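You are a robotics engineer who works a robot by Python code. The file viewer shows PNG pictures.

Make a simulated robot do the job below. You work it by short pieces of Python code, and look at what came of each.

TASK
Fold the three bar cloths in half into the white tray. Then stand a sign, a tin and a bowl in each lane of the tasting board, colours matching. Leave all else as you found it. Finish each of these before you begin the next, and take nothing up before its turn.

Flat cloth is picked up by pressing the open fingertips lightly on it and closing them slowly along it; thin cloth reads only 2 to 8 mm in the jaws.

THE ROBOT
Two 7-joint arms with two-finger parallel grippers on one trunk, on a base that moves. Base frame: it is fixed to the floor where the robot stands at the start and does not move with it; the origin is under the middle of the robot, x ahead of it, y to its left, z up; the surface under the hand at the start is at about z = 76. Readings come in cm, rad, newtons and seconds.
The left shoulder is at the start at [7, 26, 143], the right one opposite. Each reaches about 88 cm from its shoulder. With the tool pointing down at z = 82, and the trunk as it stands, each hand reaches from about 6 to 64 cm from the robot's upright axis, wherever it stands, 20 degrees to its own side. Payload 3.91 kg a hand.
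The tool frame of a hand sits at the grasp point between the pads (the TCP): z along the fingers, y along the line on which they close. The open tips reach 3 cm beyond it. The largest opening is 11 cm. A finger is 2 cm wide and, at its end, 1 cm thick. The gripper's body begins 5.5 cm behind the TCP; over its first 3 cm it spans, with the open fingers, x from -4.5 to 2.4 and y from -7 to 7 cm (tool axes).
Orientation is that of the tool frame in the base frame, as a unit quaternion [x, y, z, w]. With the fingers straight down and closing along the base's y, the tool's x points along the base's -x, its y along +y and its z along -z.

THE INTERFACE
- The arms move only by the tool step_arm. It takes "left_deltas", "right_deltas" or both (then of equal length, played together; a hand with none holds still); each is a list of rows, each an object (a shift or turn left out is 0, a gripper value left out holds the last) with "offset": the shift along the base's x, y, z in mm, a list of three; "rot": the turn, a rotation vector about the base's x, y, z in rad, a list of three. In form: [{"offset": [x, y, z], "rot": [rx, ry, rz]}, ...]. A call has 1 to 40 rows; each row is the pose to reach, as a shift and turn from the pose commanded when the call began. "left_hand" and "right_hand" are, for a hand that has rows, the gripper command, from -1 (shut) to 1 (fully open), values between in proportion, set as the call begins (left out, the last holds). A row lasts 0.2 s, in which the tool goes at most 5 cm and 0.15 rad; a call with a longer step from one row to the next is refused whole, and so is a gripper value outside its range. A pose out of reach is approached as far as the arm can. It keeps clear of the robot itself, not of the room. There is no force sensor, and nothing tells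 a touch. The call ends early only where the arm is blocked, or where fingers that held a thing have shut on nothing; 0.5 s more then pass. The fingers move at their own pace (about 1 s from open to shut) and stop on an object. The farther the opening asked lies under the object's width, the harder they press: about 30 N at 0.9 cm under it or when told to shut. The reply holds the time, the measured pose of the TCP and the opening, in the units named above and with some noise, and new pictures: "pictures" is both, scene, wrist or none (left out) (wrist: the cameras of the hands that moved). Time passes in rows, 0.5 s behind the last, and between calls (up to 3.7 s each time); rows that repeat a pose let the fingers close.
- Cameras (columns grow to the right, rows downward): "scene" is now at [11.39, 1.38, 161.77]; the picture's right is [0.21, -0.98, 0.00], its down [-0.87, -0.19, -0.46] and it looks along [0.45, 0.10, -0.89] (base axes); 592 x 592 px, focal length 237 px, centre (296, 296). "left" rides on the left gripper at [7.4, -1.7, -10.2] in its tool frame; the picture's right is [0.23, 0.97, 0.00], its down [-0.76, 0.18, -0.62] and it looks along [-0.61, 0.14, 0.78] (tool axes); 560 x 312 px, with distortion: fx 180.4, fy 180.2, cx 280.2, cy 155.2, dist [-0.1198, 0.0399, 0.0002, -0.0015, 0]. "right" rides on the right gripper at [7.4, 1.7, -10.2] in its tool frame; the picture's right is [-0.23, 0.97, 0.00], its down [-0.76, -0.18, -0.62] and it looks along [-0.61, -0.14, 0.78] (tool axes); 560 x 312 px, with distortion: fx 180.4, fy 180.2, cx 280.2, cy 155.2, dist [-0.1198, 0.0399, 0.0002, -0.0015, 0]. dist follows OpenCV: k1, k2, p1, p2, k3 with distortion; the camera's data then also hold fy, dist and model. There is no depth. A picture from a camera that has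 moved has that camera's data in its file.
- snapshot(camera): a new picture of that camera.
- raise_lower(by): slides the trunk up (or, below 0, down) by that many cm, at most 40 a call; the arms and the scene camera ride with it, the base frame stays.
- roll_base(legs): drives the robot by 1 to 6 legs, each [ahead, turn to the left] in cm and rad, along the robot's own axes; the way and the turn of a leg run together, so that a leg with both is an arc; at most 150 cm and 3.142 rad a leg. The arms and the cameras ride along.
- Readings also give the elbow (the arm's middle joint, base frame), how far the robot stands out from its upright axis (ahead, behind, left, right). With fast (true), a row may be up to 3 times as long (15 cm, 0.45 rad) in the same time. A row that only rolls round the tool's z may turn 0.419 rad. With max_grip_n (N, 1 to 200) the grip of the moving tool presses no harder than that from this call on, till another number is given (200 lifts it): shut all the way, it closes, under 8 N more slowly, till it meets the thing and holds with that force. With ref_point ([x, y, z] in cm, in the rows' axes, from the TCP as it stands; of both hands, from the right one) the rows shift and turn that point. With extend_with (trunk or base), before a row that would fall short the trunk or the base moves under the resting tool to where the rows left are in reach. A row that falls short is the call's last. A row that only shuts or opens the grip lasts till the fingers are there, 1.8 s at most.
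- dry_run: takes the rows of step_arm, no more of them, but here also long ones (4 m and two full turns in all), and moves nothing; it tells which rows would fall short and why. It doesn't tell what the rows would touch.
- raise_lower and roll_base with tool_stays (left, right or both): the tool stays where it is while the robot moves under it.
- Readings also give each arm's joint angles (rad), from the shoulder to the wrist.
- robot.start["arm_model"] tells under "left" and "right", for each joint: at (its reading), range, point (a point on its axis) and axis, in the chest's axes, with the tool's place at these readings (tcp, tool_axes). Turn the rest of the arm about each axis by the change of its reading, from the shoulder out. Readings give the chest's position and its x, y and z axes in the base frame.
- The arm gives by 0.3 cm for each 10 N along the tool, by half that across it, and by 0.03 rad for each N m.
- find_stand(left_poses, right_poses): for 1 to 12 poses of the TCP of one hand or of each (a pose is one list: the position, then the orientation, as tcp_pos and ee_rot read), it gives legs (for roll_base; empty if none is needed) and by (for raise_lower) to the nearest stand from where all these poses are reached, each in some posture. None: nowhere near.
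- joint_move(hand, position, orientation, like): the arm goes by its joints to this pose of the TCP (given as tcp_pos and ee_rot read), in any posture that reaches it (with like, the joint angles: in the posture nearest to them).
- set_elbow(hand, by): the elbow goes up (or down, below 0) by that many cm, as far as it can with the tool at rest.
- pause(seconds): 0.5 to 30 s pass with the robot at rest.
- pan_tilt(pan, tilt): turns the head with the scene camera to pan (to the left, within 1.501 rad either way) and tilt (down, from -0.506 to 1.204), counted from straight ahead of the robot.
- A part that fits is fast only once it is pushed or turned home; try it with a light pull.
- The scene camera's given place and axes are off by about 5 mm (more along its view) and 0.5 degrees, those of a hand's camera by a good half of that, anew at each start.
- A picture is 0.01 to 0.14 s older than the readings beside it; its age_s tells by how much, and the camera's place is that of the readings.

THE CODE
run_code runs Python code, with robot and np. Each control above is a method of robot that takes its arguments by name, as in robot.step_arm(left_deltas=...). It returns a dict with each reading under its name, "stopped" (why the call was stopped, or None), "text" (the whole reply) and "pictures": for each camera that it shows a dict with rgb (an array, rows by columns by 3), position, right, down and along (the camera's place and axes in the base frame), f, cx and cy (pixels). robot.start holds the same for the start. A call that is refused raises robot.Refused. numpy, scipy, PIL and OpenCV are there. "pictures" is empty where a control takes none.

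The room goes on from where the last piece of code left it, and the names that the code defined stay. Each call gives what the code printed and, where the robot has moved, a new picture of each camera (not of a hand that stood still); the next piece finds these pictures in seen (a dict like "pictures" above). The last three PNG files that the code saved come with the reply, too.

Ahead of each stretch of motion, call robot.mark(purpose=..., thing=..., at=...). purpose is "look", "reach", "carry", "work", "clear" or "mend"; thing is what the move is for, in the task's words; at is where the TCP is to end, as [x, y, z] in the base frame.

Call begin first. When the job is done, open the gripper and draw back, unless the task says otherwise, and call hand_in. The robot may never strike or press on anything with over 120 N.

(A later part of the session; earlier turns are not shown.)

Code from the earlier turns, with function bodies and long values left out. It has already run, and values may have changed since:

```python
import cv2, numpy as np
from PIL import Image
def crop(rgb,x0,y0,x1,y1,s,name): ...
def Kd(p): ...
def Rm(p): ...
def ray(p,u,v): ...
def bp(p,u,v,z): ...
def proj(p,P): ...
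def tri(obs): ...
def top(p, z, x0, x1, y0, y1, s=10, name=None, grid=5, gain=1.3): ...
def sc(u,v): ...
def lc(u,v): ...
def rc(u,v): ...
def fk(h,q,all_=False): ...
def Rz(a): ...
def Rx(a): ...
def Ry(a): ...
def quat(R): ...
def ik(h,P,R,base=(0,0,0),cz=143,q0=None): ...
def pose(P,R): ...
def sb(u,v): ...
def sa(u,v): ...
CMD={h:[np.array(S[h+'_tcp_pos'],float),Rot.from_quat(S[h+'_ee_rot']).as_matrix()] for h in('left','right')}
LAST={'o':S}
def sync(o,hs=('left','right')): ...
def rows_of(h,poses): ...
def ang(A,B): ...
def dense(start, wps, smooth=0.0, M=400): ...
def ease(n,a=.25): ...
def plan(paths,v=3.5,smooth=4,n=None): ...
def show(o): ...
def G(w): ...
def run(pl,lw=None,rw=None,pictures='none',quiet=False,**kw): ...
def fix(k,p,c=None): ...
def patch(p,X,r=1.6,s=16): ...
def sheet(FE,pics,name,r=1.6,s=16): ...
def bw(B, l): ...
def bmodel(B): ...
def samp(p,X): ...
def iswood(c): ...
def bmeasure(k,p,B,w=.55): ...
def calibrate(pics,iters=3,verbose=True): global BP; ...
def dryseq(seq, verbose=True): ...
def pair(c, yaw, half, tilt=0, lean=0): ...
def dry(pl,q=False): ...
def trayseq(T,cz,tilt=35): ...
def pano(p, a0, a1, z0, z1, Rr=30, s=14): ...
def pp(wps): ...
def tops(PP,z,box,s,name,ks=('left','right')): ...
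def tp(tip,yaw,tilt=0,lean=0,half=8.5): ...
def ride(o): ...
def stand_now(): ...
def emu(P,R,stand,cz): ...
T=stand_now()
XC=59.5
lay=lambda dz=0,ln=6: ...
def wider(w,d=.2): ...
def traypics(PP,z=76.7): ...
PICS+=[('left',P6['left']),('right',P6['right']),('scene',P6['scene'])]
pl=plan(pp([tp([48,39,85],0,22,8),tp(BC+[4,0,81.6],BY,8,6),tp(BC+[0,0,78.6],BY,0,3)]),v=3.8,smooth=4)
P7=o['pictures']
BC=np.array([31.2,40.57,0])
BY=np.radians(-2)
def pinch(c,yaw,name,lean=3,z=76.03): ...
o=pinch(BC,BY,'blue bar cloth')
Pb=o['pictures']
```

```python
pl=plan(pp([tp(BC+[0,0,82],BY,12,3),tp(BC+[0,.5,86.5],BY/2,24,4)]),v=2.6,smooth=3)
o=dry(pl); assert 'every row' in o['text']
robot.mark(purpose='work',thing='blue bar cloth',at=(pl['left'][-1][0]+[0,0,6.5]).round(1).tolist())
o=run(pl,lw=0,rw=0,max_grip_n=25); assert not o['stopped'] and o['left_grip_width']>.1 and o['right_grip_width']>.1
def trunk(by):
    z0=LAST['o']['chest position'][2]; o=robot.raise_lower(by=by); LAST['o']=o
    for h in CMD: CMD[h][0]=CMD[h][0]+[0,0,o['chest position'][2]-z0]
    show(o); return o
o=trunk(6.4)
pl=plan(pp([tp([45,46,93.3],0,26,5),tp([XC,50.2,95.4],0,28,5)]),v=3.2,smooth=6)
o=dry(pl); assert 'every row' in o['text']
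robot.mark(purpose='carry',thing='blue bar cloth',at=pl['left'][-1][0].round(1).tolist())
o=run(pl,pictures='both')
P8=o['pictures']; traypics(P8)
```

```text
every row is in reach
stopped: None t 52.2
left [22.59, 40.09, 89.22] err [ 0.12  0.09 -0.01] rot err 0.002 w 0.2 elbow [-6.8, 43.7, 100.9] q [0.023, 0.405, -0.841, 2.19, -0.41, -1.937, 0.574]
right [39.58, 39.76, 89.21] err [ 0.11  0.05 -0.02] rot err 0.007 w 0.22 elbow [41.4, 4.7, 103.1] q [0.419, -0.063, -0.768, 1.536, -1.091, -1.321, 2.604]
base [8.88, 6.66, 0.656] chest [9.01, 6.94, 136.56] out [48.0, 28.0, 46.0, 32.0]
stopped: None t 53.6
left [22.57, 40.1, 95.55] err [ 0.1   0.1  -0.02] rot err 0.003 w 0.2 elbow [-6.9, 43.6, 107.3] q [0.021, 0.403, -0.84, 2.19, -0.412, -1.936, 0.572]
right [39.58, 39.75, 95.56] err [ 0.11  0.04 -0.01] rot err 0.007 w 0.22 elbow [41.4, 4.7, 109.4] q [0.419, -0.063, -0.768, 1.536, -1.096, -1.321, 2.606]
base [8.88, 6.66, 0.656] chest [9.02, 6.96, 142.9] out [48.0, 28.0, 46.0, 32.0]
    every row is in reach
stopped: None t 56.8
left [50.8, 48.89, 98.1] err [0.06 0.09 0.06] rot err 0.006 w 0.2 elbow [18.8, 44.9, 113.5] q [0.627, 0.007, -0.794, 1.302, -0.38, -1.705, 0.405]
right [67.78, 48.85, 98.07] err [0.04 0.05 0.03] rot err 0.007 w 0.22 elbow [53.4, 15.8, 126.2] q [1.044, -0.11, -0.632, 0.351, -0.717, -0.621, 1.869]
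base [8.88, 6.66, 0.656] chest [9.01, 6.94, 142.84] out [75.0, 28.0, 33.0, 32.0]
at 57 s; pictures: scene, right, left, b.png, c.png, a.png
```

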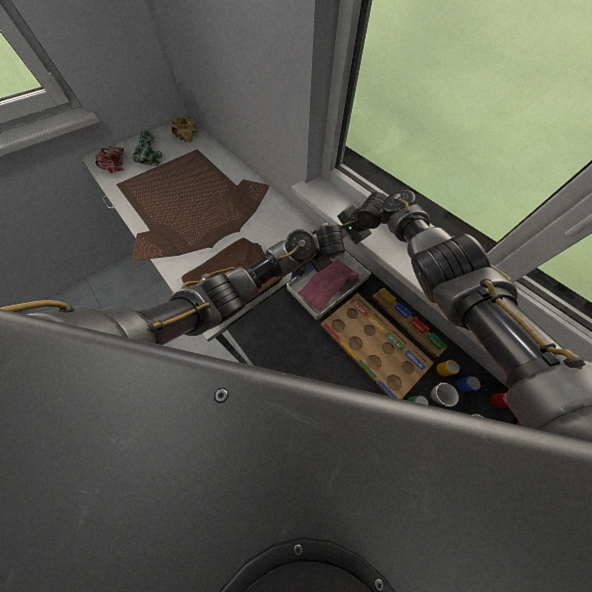

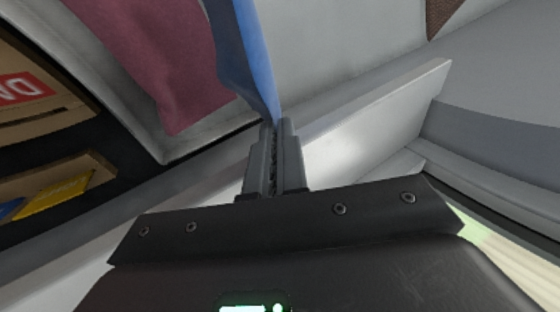

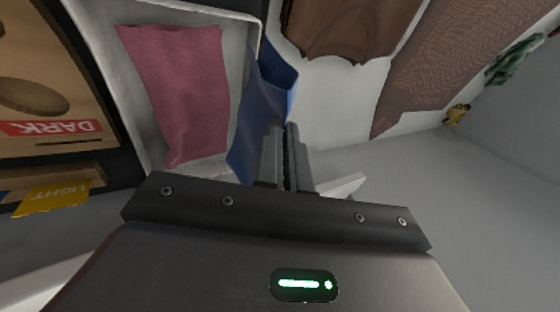

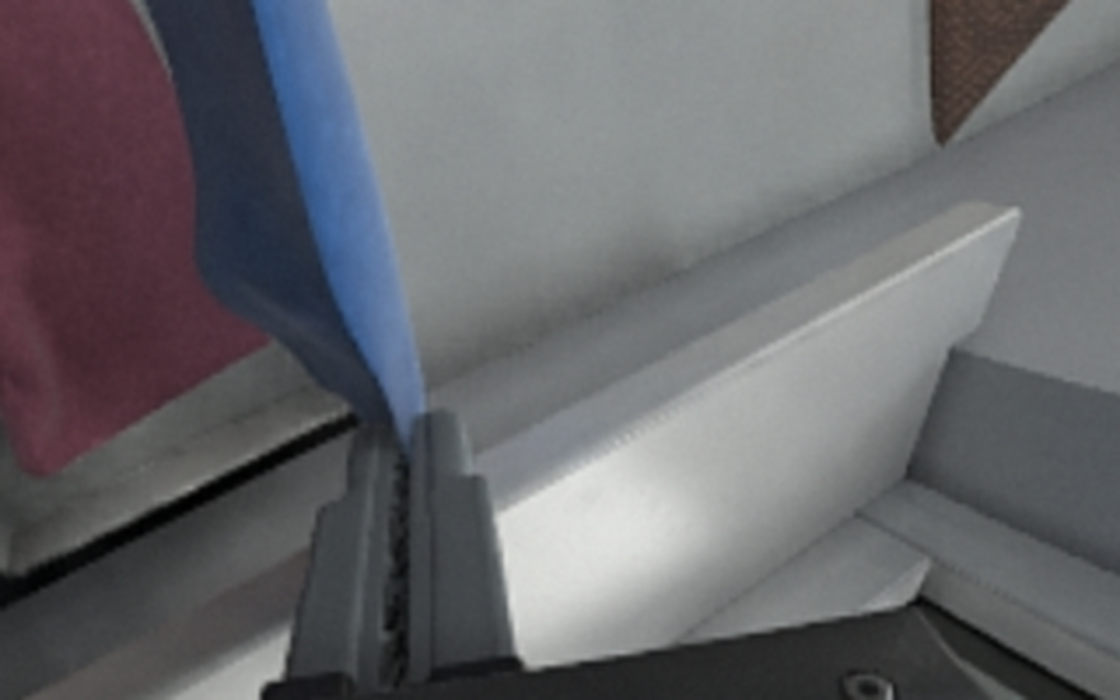

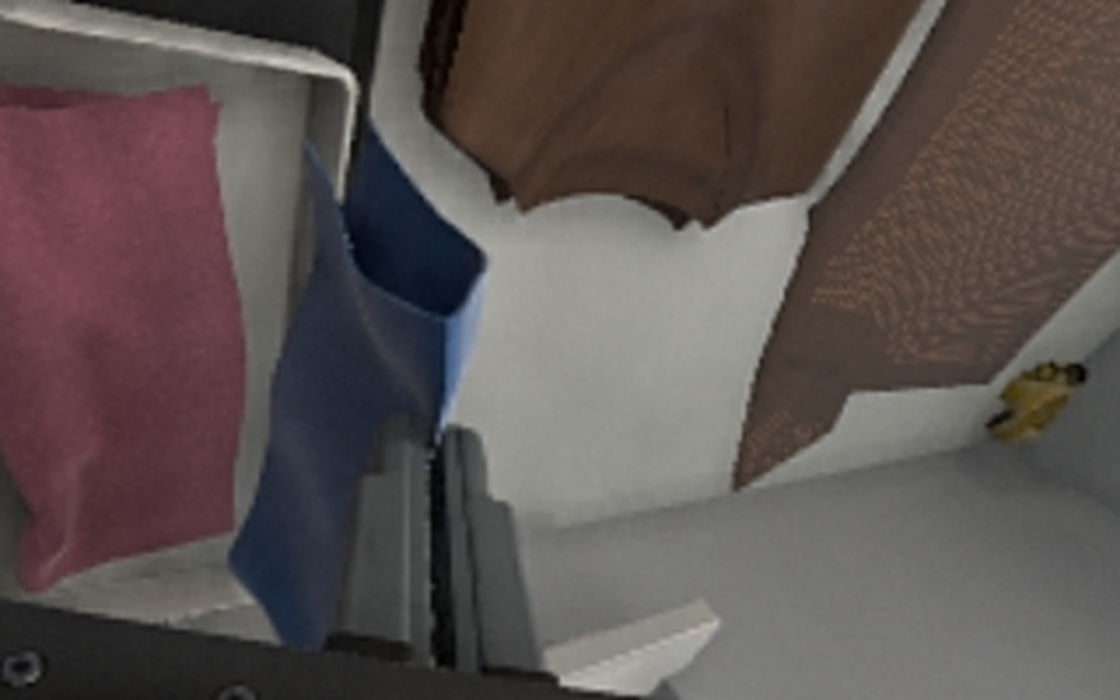

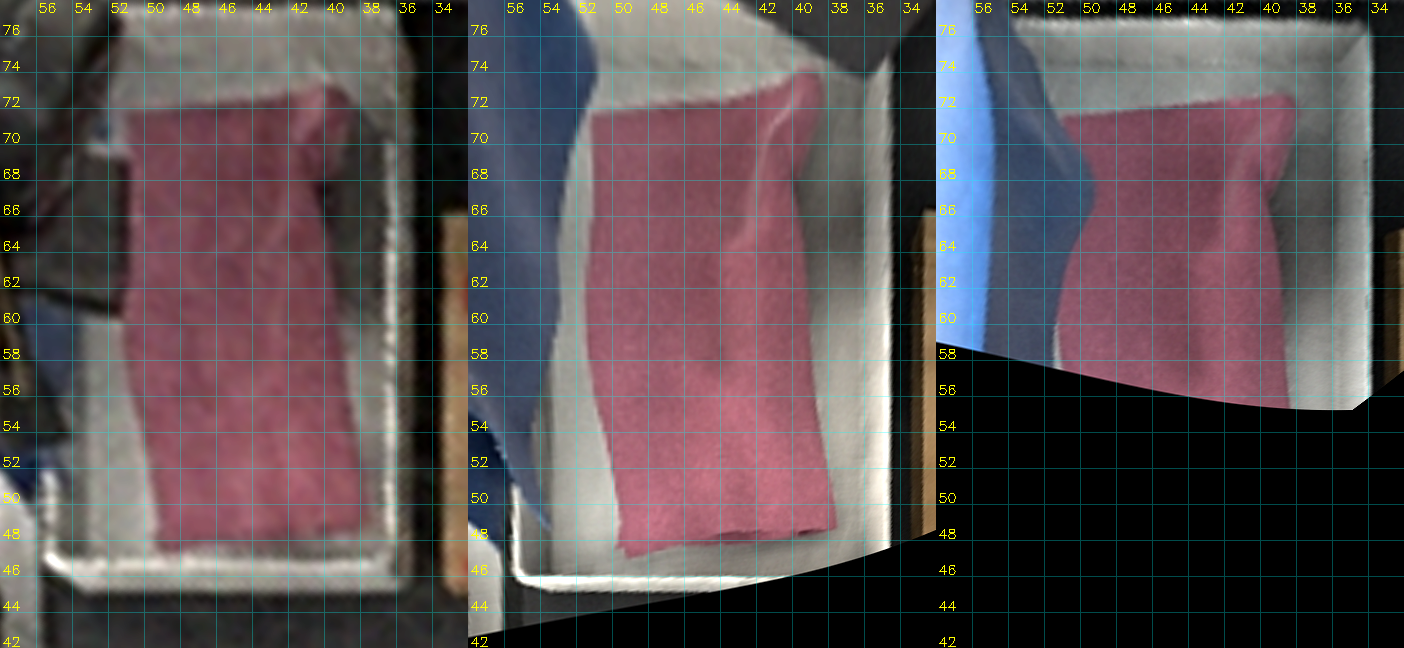

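```python
l8=fix('left',P8['left']); r8=fix('right',P8['right'])
for nm,(u,v) in {'corner -y':(308,143),'corner +y':(370,120),'far':(230,560)}.items():
    print(nm,[np.round(bp(l8,160+u/3.5-.5,v/3.5-.5,z),1) for z in(84,85)])
print('right',[np.round(bp(r8,160+u/3.5-.5,v/3.5-.5,84.5),1) for u,v in((197,260),(325,390))])
```

```text
corner -y [array([47. , 50.9, 84. ]), array([46.8, 50.5, 85. ])]
corner +y [array([46.1, 52.9, 84. ]), array([45.9, 52.5, 85. ])]
far [array([66.3, 48.9, 84. ]), array([65.2, 48.6, 85. ])]
right [array([64.9, 48.5, 84.5]), array([71.2, 51. , 84.5])]
at 57 s; pictures: none, as the robot has not moved
```

```python
XC=59.9
way=[tp([XC,49.9,90.3],0,28,6),tp([XC,50.0,87.9],0,28,6),tp([XC,48.2,86.2],0,29,6),tp([XC,44,82.7],0,31,6),tp([XC,41.2,80],0,32,6),tp([XC,39.9,78.7],0,32,6)]
dryseq([(T,138.6,*w) for w in [tp([59.5,50.2,91.1],0,28,5)]+way+[tp([XC-1,36.5,85],0,30,6)]])
robot.mark(purpose='work',thing='blue bar cloth',at=way[-1][0][0].round(1).tolist())
o=trunk(-4.2)
pl=plan(pp(way),n=14,smooth=1.5)
o=dry(pl); assert 'every row' in o['text']
o=run(pl,pictures='both')
P9=o['pictures']; traypics(P9,77.2)
```

```text
every row is in reach
stopped: None t 58.5
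left [50.78, 48.82, 93.9] err [0.04 0.02 0.  ] rot err 0.006 w 0.2 elbow [18.9, 44.9, 109.3] q [0.627, 0.005, -0.792, 1.299, -0.396, -1.702, 0.419]
right [67.77, 48.83, 93.93] err [0.03 0.03 0.03] rot err 0.006 w 0.22 elbow [53.3, 15.8, 122.0] q [1.042, -0.112, -0.625, 0.351, -0.712, -0.627, 1.859]
base [8.88, 6.66, 0.656] chest [8.96, 6.9, 138.7] out [75.0, 28.0, 33.0, 32.0]
    every row is in reach
stopped: None t 61.6
left [51.17, 38.37, 81.15] err [ 0.08  0.05 -0.08] rot err 0.002 w 0.2 elbow [22.5, 38.1, 109.8] q [0.641, -0.176, -1.283, 0.833, -0.166, -1.398, 0.651]
right [68.16, 38.33, 81.17] err [ 0.07  0.01 -0.06] rot err 0.006 w 0.22 elbow [51.5, 5.9, 111.1] q [0.684, 0.058, -0.489, 0.613, -0.565, -0.545, 1.611]
base [8.88, 6.66, 0.656] chest [9.04, 6.9, 138.68] out [69.0, 28.0, 32.0, 34.0]
at 62 s; pictures: scene, right, left, b.png, c.png, a.png
```

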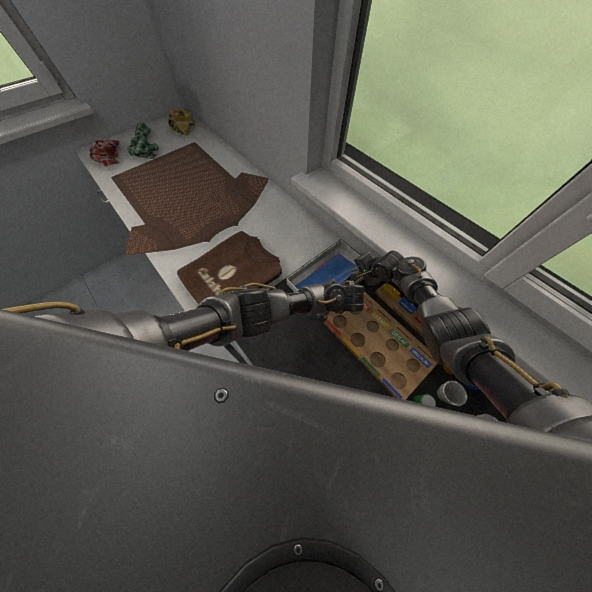

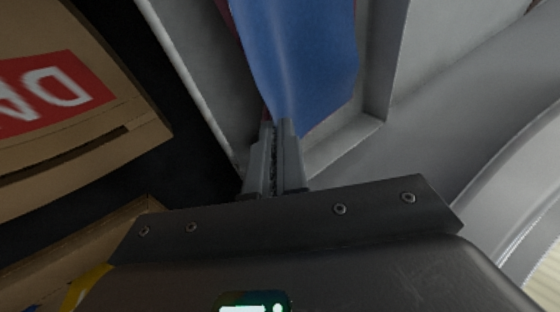

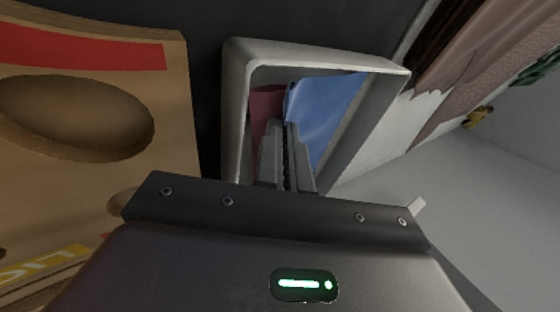

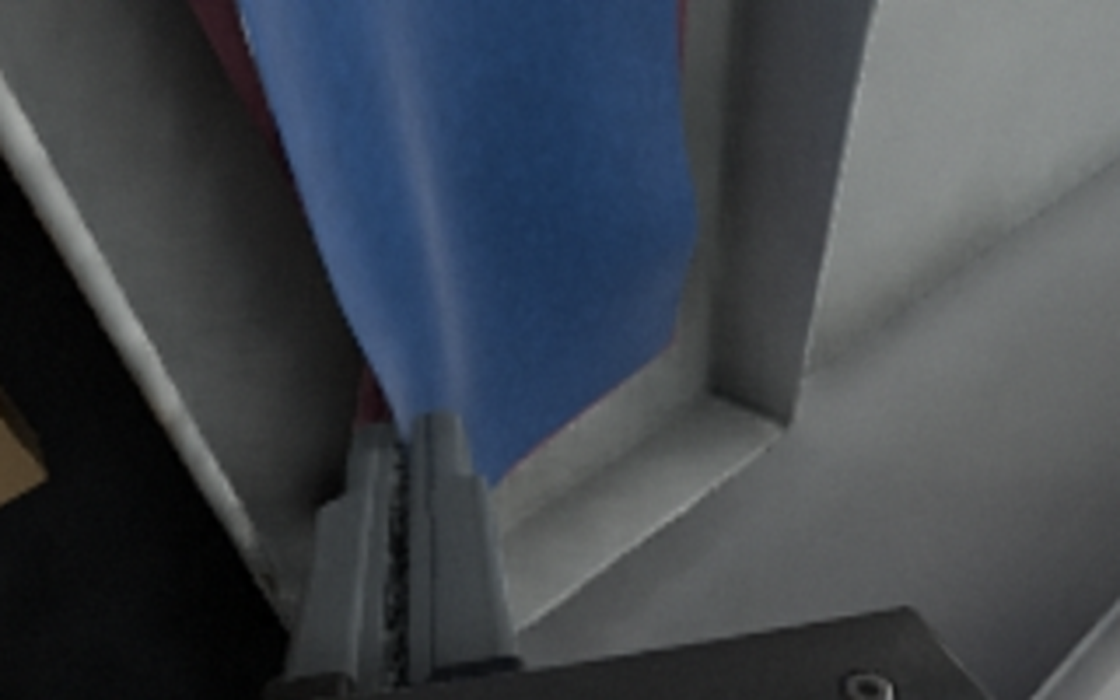

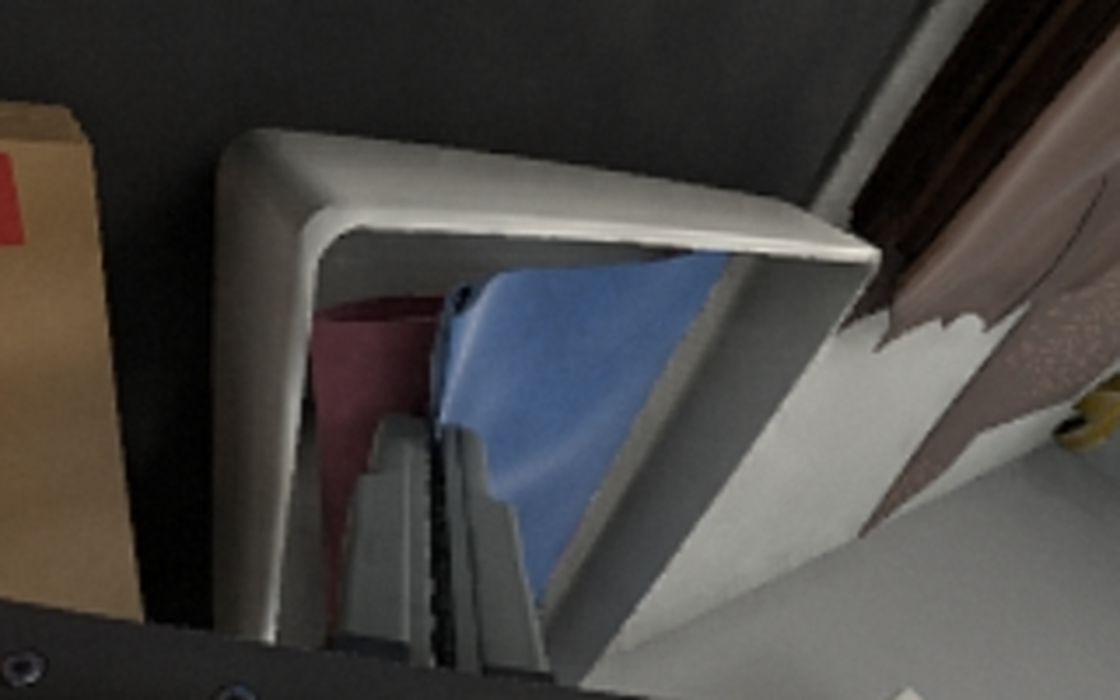

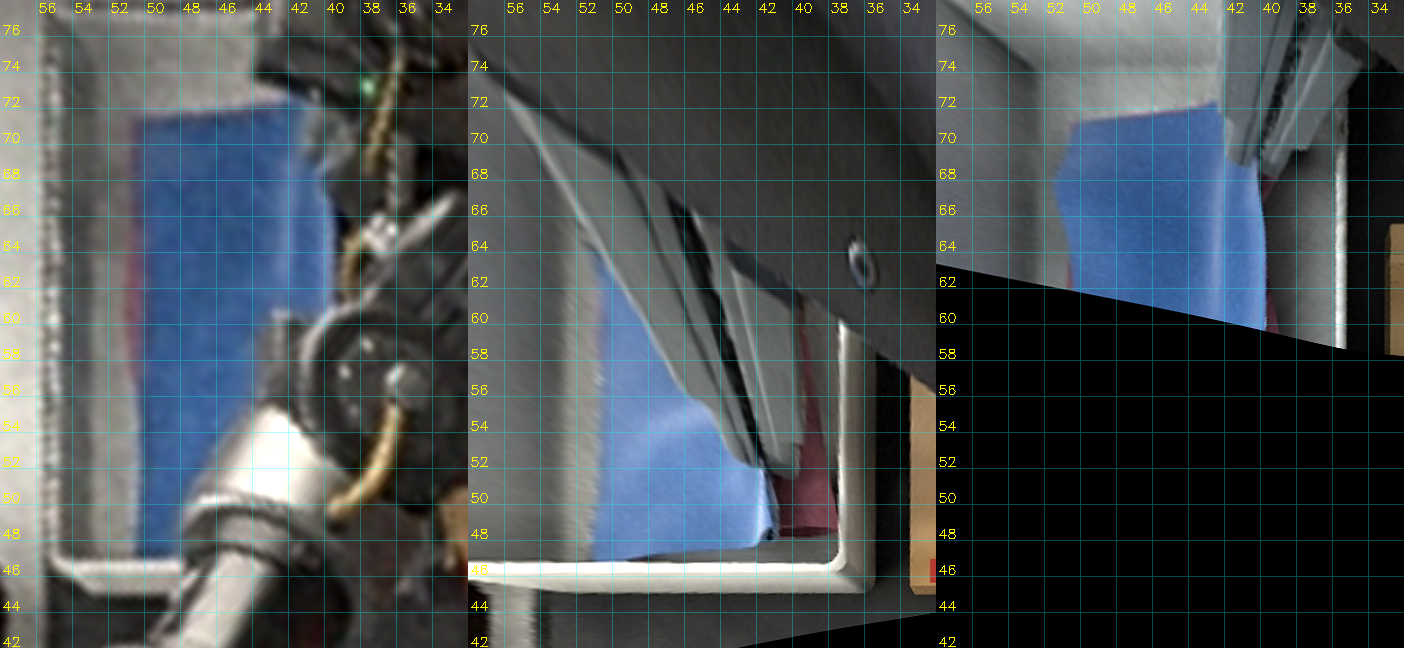

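```python
pl=plan(pp([tp([XC,38.8,80.8],0,32,6),tp([XC-1,36.8,85],0,30,6)]),n=6,smooth=1)
for h in pl: pl[h]=[tuple(CMD[h])]*2+pl[h]
o=dry(pl); assert 'every row' in o['text']
robot.mark(purpose='clear',thing='blue bar cloth',at=pl['left'][-1][0].round(1).tolist())
o=run(pl,lw=2.1,rw=2.1,pictures='both')
P10=o['pictures']; traypics(P10,77.2)
OC=np.array([30.5,-16.3,0]); OY=-np.pi/2
for hd in (-20,-25,-30,-35):
    O=(T[0],T[1],np.radians(hd)); cz=138.7
    seq=[(T,cz,*tp([50,28,86],-.15,15,6))]+[(O,cz,*w) for w in [tp(OC+[0,0,83],OY,5,3),tp(OC+[0,0,78.6],OY,0,3),tp(OC+[0,0,76],OY,0,3),tp(OC+[0,0,82],OY,12,3),tp(OC+[1,0,88.5],OY,25,4)]]
    seq+=[(T,cz,*w) for w in [tp([50,38,89.5],-.15,26,5),tp([XC,50,91],0,28,6)]+way[1:]+[tp([XC-1,36.5,85],0,30,6)]]
    print(hd,end=''); dryseq(seq)
```

```text
every row is in reach
stopped: None t 64.0
left [50.18, 35.4, 87.56] err [ 0.09  0.09 -0.02] rot err 0.002 w 2.11 elbow [20.5, 39.2, 108.5] q [0.593, -0.122, -1.176, 1.173, -0.215, -1.663, 0.618]
right [67.18, 35.32, 87.55] err [ 0.09  0.01 -0.03] rot err 0.003 w 2.12 elbow [51.2, 0.7, 108.6] q [0.567, 0.154, -0.382, 1.08, -0.822, -0.845, 1.843]
base [8.88, 6.66, 0.656] chest [9.02, 6.93, 138.68] out [66.0, 28.0, 32.0, 38.0]
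-20    right hand would fall short: row 6 (row 6: the arm would meet the robot's body; short by 1.1 cm and 0.035 rad
-25    every row is in reach
-30    every row is in reach
-35    left hand would fall short: row 6 (row 6: joint 6 at its end (1 is at the shoulder); short by 0.5 cm and 0.017 rad
at 64 s; pictures: scene, right, left, b.png, c.png, a.png
```

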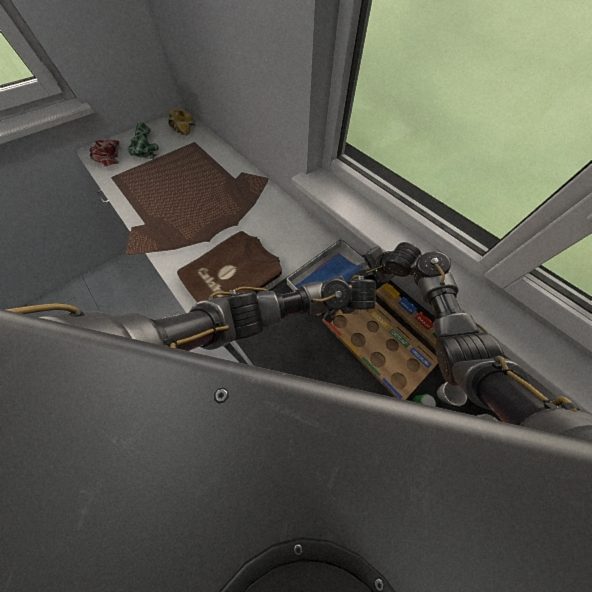

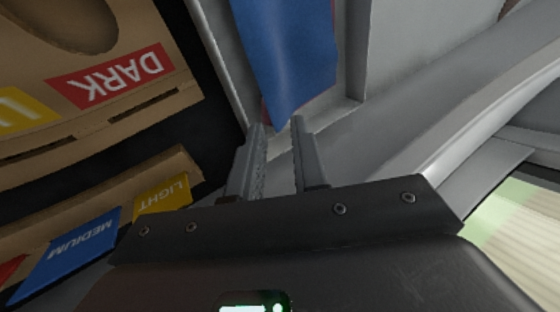

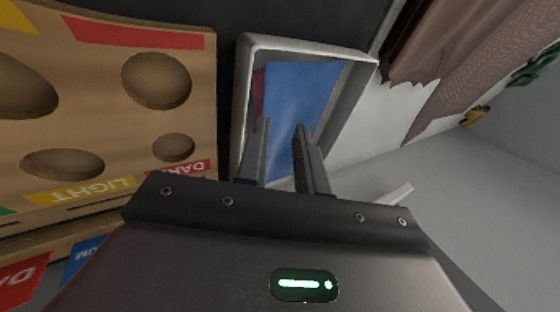

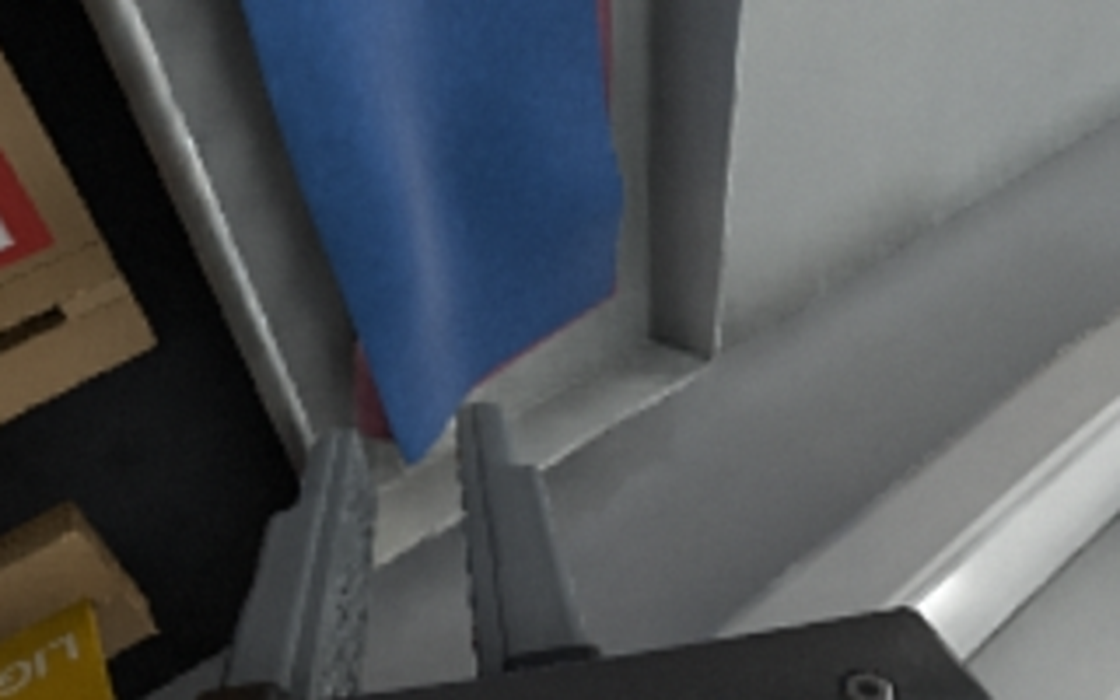

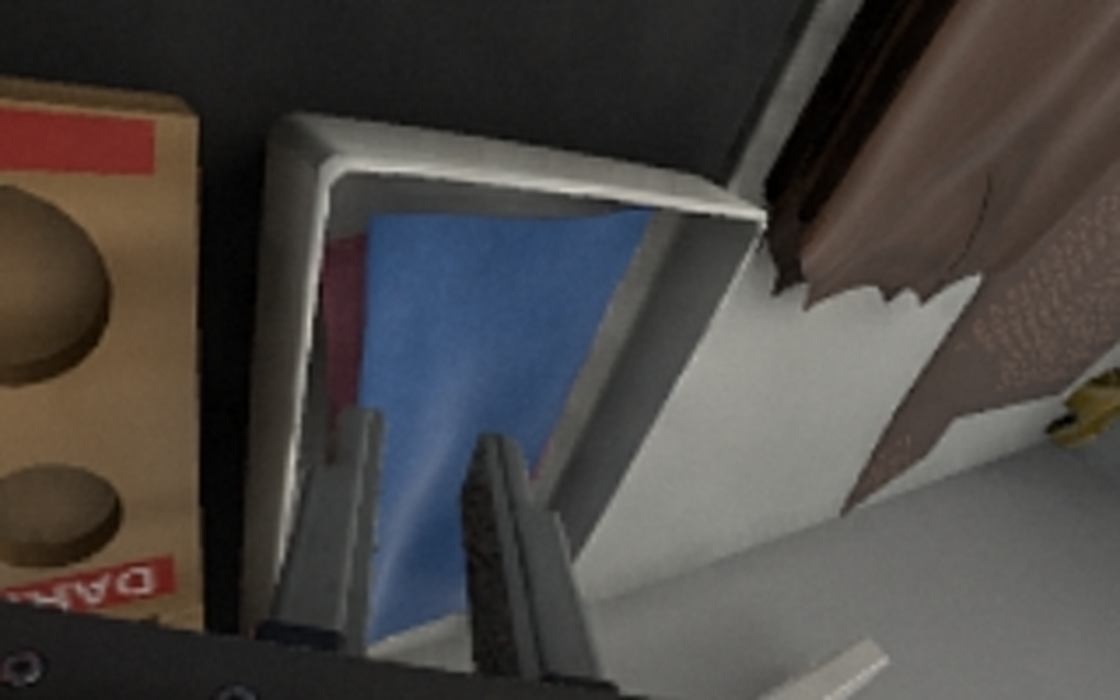

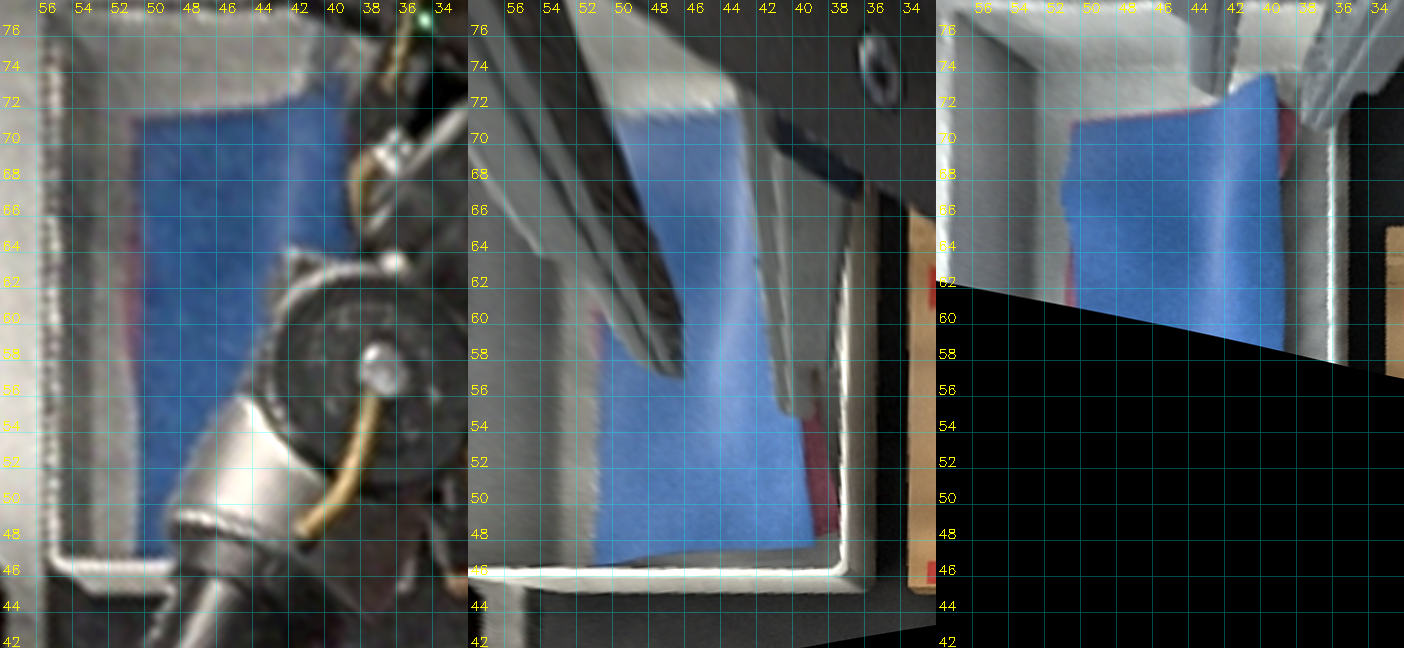

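```python
PICS+=[('left',P10['left']),('right',P10['right']),('left',P8['left']),('right',P8['right']),('scene',P8['scene'])]
HO=np.radians(-27); O=(T[0],T[1],HO); cz=LAST['o']['chest position'][2]
pre=[emu(*p,O,cz) for p in tp(OC+[0,0,83.5],OY,5,3)]
pl=plan(pp([tp([51,29,86],-.15,15,6),pre]),v=3.8,smooth=6)
o=dry(pl); assert 'every row' in o['text']
robot.mark(purpose='reach',thing='orange bar cloth',at=tp(OC+[0,0,83.5],OY,5,3)[0][0].round(1).tolist())
o=run(pl,lw=5.4,rw=5.4,pictures='both'); P11=o['pictures']; assert not o['stopped']
o=robot.roll_base(legs=[[0,HO-stand_now()[2]]]); ride(o)
P12={'scene':o['pictures']['scene']}
for k in('left','right'): P12[k]=robot.snapshot(camera=k)['pictures'][k]
Image.fromarray(np.hstack([top(fix(k,P12[k]),76.15,14,48,-33,1,18,grid=2) for k in('left','right')])).save('b.png')
top(fix('scene',P11['scene']),77.2,42,78,32,58,24,'a.png',grid=2,gain=1.6)
```

```text
every row is in reach
stopped: None t 67.7
left [31.36, 20.09, 86.38] err [ 0.09  0.05 -0.1 ] rot err 0.005 w 5.41 elbow [1.9, 31.1, 100.9] q [0.01, 0.0, -0.97, 1.812, -0.379, -1.77, 0.243]
right [46.68, 12.77, 86.45] err [ 0.05  0.03 -0.03] rot err 0.006 w 5.42 elbow [26.6, -12.5, 101.1] q [-0.209, 0.019, -0.19, 2.019, -0.304, -1.723, 1.59]
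base [8.88, 6.66, 0.656] chest [9.02, 6.94, 138.74] out [39.0, 28.0, 33.0, 32.0]
stopped: None t 71.1
left [30.72, -7.23, 86.47] err [0. 0. 0.] rot err 0.000 w 5.41 elbow [27.4, 24.0, 100.9] q [0.007, -0.002, -0.965, 1.815, -0.382, -1.772, 0.232]
right [30.97, -24.19, 86.4] err [0. 0. 0.] rot err 0.000 w 5.42 elbow [-0.6, -17.5, 101.1] q [-0.211, 0.021, -0.19, 2.019, -0.304, -1.721, 1.592]
base [9.31, 6.79, -0.453] chest [8.99, 6.92, 138.74] out [39.0, 28.0, 33.0, 32.0]
at 71 s; pictures: scene, right, left, b.png, a.png
```

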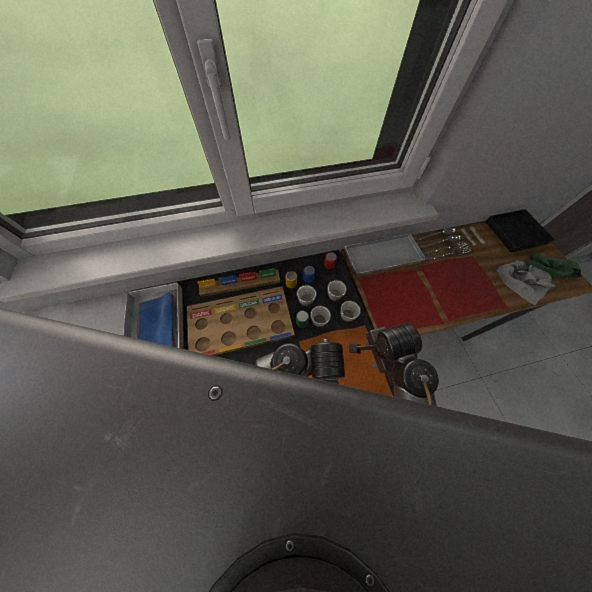

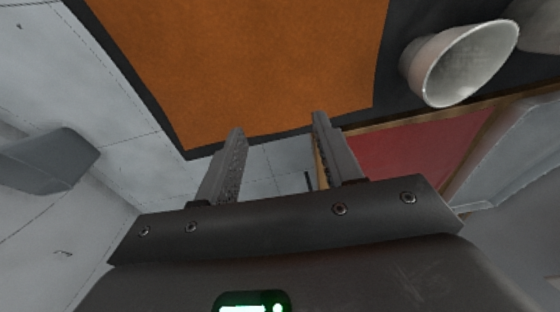

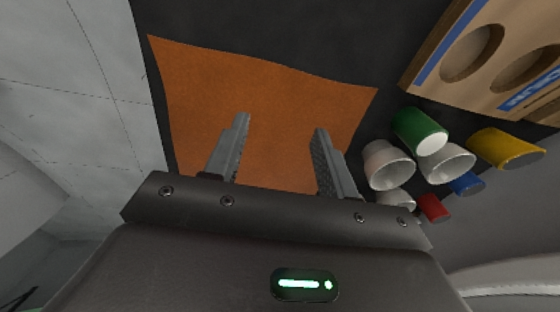

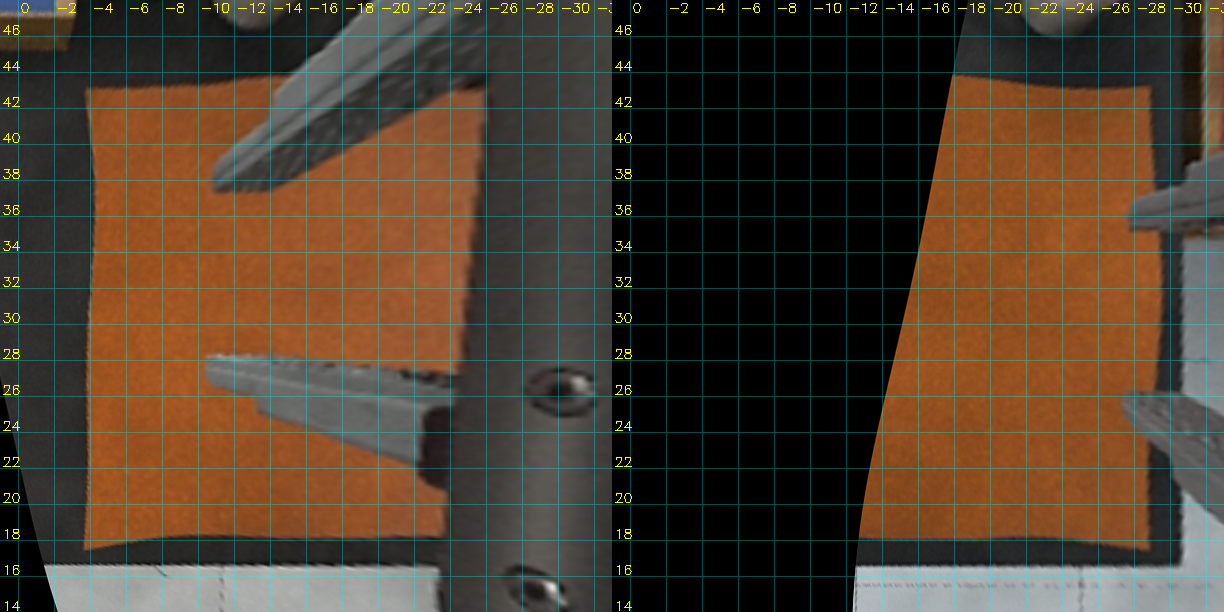

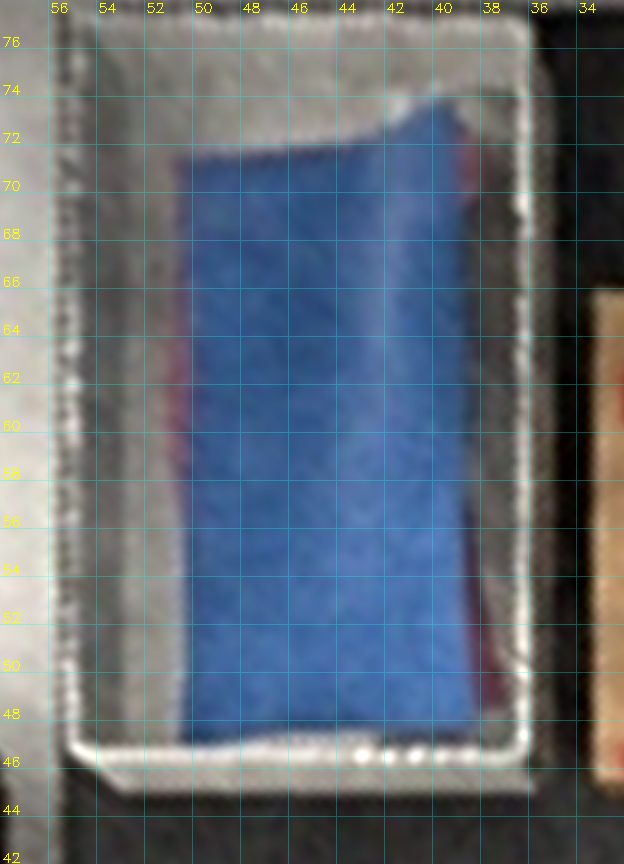

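```python
s11=fix('scene',P11['scene']); uv=proj(s11,[73.8,39.4,77.2])[0]
print('blue far fold corner',tri([(fix('right',P10['right']),160+410/3.5-.5,463/3.5-.5),(s11,*uv)]))
OC=np.array([30.6,-16.65,0]); OY=-np.pi/2-np.radians(.4)
w=tp(OC+[0,0,76.03],OY,0,3)
pl=plan(pp([tp(OC+[0,0,78.5],OY,0,3),w]),n=7,smooth=2)
o=dry(pl); assert 'every row' in o['text']
robot.mark(purpose='reach',thing='orange bar cloth',at=w[0][0].round(1).tolist())
o=run(pl); assert not o['stopped']
robot.mark(purpose='work',thing='orange bar cloth',at=w[0][0].round(1).tolist())
o=run({'left':[w[0]]*2,'right':[w[1]]*2},lw=0,rw=0,max_grip_n=7,pictures='wrist')
Pb=o['pictures']
Image.fromarray(np.hstack([top(fix(k,Pb[k]),76.15,14,48,-33,1,18,grid=2,gain=1.5) for k in('left','right')])).save('b.png')
```

```text
blue far fold corner (array([74.36928793, 39.63359592, 76.40520025]), [array([ 0. , -0.1]), array([ 0., -0.])])
    every row is in reach
stopped: None t 72.8
left [30.64, -8.0, 79.18] err [-0.02 -0.01  0.15] rot err 0.003 w 5.42 elbow [27.7, 23.4, 101.0] q [0.021, -0.014, -0.93, 1.555, -0.372, -1.527, 0.176]
right [30.56, -25.04, 79.18] err [ 0.02 -0.05  0.15] rot err 0.005 w 5.42 elbow [0.1, -20.8, 101.0] q [-0.155, 0.098, -0.272, 1.758, -0.272, -1.576, 1.686]
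base [9.31, 6.79, -0.453] chest [8.93, 6.98, 138.76] out [39.0, 28.0, 33.0, 35.0]
stopped: None t 77.7
left [30.69, -8.05, 79.19] err [ 0.03 -0.06  0.16] rot err 0.004 w 0.26 elbow [27.7, 23.4, 101.0] q [0.021, -0.012, -0.932, 1.559, -0.37, -1.524, 0.176]
right [30.58, -25.0, 79.18] err [ 0.04 -0.01  0.15] rot err 0.005 w 0.26 elbow [0.0, -20.8, 101.0] q [-0.157, 0.098, -0.274, 1.759, -0.271, -1.574, 1.686]
base [9.31, 6.79, -0.453] chest [9.0, 6.95, 138.74] out [39.0, 28.0, 33.0, 35.0]
at 78 s; pictures: scene, right, left, b.png
```

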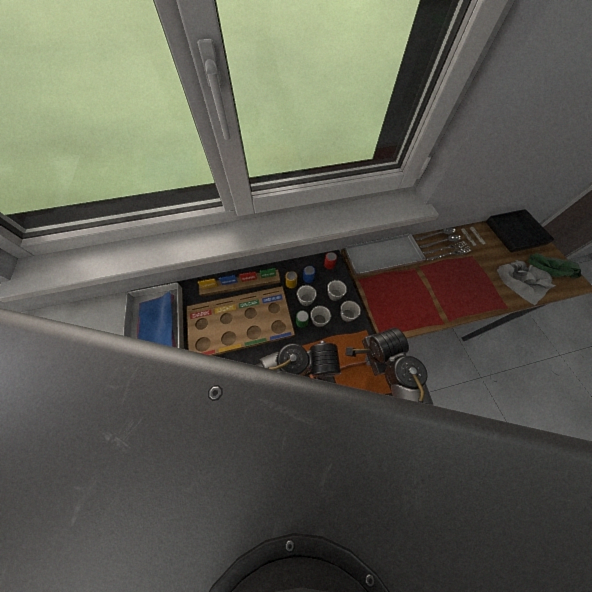

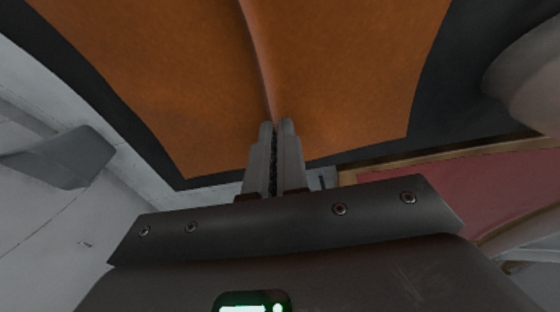

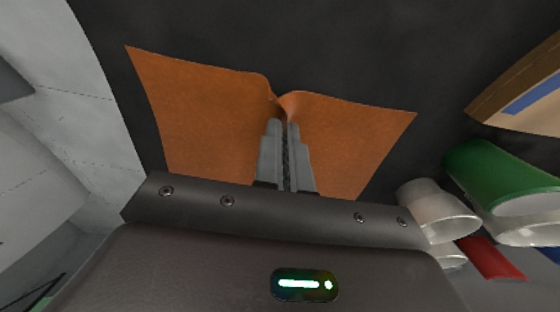

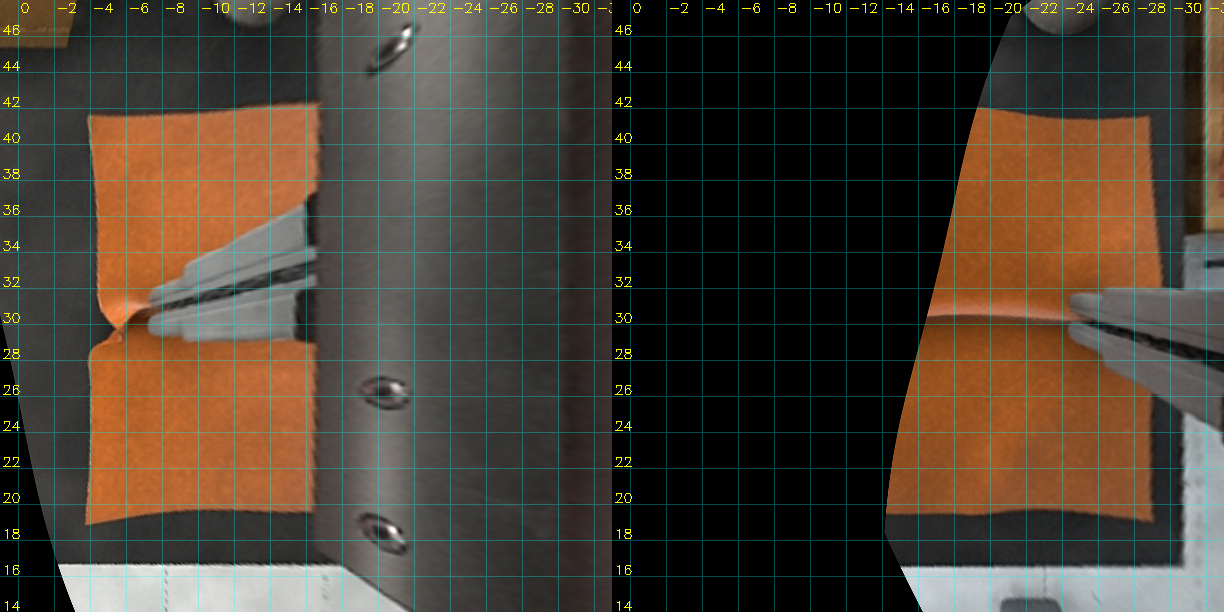

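```python
O=stand_now()
for sh,yw in (([0,6,88.5],0),([1,7,88.5],0),([0,4,88.5],-.15),([2,7,88.5],-.1)):
    w=tp(OC+sh,OY+yw,25,4)
    e=OC[:2]+sh[:2]+12.7*np.array([np.cos(OY+yw),np.sin(OY+yw)])
    print(sh,yw,'end radius',np.linalg.norm(e-O[:2]).round(1),end='')
    dry(plan(pp([tp(OC+[0,0,82],OY,12,3),tp(OC+[0,1,86.5],OY,21,4),w]),v=2.6,smooth=3))
```

```text
[0, 6, 88.5] 0 end radius 37.2    left hand would fall short: row 9 (row 9: joint 6 at its end (1 is at the shoulder); short by 0.3 cm and 0.0 rad
[1, 7, 88.5] 0 end radius 36.9    every row is in reach
[0, 4, 88.5] -0.15 end radius 37.7    every row is in reach
[2, 7, 88.5] -0.1 end radius 36.7    every row is in reach
at 78 s; pictures: scene
```

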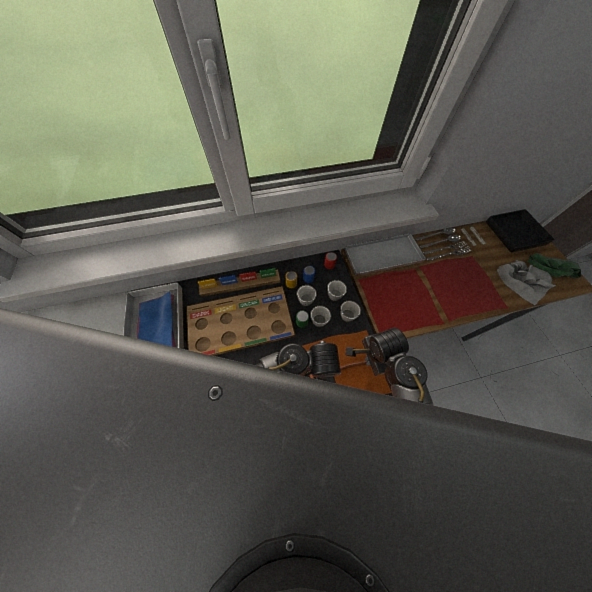

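```python
pl=plan(pp([tp(OC+[0,0,82],OY,12,3),tp(OC+[.3,.5,87.2],OY,22,4),tp(OC+[1.3,7,88.5],OY,25,4)]),v=2.6,smooth=3)
o=dry(pl); assert 'every row' in o['text']
robot.mark(purpose='work',thing='orange bar cloth',at=(pl['left'][-1][0]+[0,0,4.2]).round(1).tolist())
o=run(pl,lw=0,rw=0,max_grip_n=25); assert not o['stopped'] and o['left_grip_width']>.1 and o['right_grip_width']>.1
o=trunk(4.2)
robot.mark(purpose='carry',thing='orange bar cloth',at=tp([XC,50.2,95],0,28,5)[0][0].round(1).tolist())
o=robot.roll_base(legs=[[0,np.radians(38.3)-stand_now()[2]]]); ride(o)
pl=plan(pp([tp([48,42,94],-.15,26,5),tp([XC,50.2,95],0,28,5)]),v=3.2,smooth=6)
o=dry(pl); assert 'every row' in o['text']
o=run(pl,pictures='both')
P13=o['pictures']; traypics(P13,77.2)
```

```text
every row is in reach
stopped: None t 80.3
left [30.73, -0.94, 91.25] err [ 0.03 -0.01  0.04] rot err 0.003 w 0.22 elbow [39.4, 25.9, 103.0] q [0.325, 0.197, -1.573, 2.077, -0.232, -2.011, 0.628]
right [30.56, -17.94, 91.22] err [-0.02 -0.01  0.01] rot err 0.005 w 0.22 elbow [-1.6, -34.5, 104.3] q [-0.012, 0.494, -0.853, 2.25, -0.492, -1.501, 2.613]
base [9.3, 6.79, -0.453] chest [8.99, 6.93, 138.73] out [34.0, 28.0, 37.0, 50.0]
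stopped: None t 81.5
left [30.74, -0.96, 95.37] err [ 0.04 -0.03 -0.07] rot err 0.004 w 0.22 elbow [39.5, 25.9, 107.2] q [0.326, 0.199, -1.576, 2.075, -0.23, -2.007, 0.63]
right [30.59, -17.97, 95.37] err [ 0.01 -0.04 -0.07] rot err 0.004 w 0.22 elbow [-1.4, -34.8, 108.6] q [-0.003, 0.499, -0.866, 2.248, -0.489, -1.499, 2.621]
base [9.31, 6.79, -0.453] chest [9.01, 6.89, 142.96] out [34.0, 28.0, 37.0, 50.0]
stopped: None t 84.9
left [25.58, 23.04, 95.37] err [0. 0. 0.] rot err 0.000 w 0.2 elbow [5.2, 42.6, 107.2] q [0.328, 0.197, -1.578, 2.073, -0.227, -2.009, 0.635]
right [40.8, 15.42, 95.43] err [0. 0. 0.] rot err 0.000 w 0.2 elbow [41.6, -20.8, 108.5] q [-0.016, 0.496, -0.852, 2.25, -0.48, -1.496, 2.595]
base [8.82, 6.97, 0.662] chest [9.01, 6.86, 142.95] out [34.0, 28.0, 37.0, 50.0]
    every row is in reach
stopped: None t 89.3
left [51.12, 48.84, 97.68] err [-0.02  0.04  0.04] rot err 0.007 w 0.2 elbow [18.7, 44.8, 113.6] q [0.635, 0.007, -0.906, 1.283, -0.044, -1.674, 0.155]
right [68.1, 48.8, 97.63] err [-0.04  0.   -0.01] rot err 0.006 w 0.2 elbow [50.5, 14.9, 121.5] q [0.876, -0.164, -0.171, 0.553, -0.433, -0.951, 1.347]
base [8.82, 6.97, 0.662] chest [8.98, 6.94, 142.98] out [75.0, 28.0, 33.0, 32.0]
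at 89 s; pictures: scene, right, left, b.png, c.png, a.png
```

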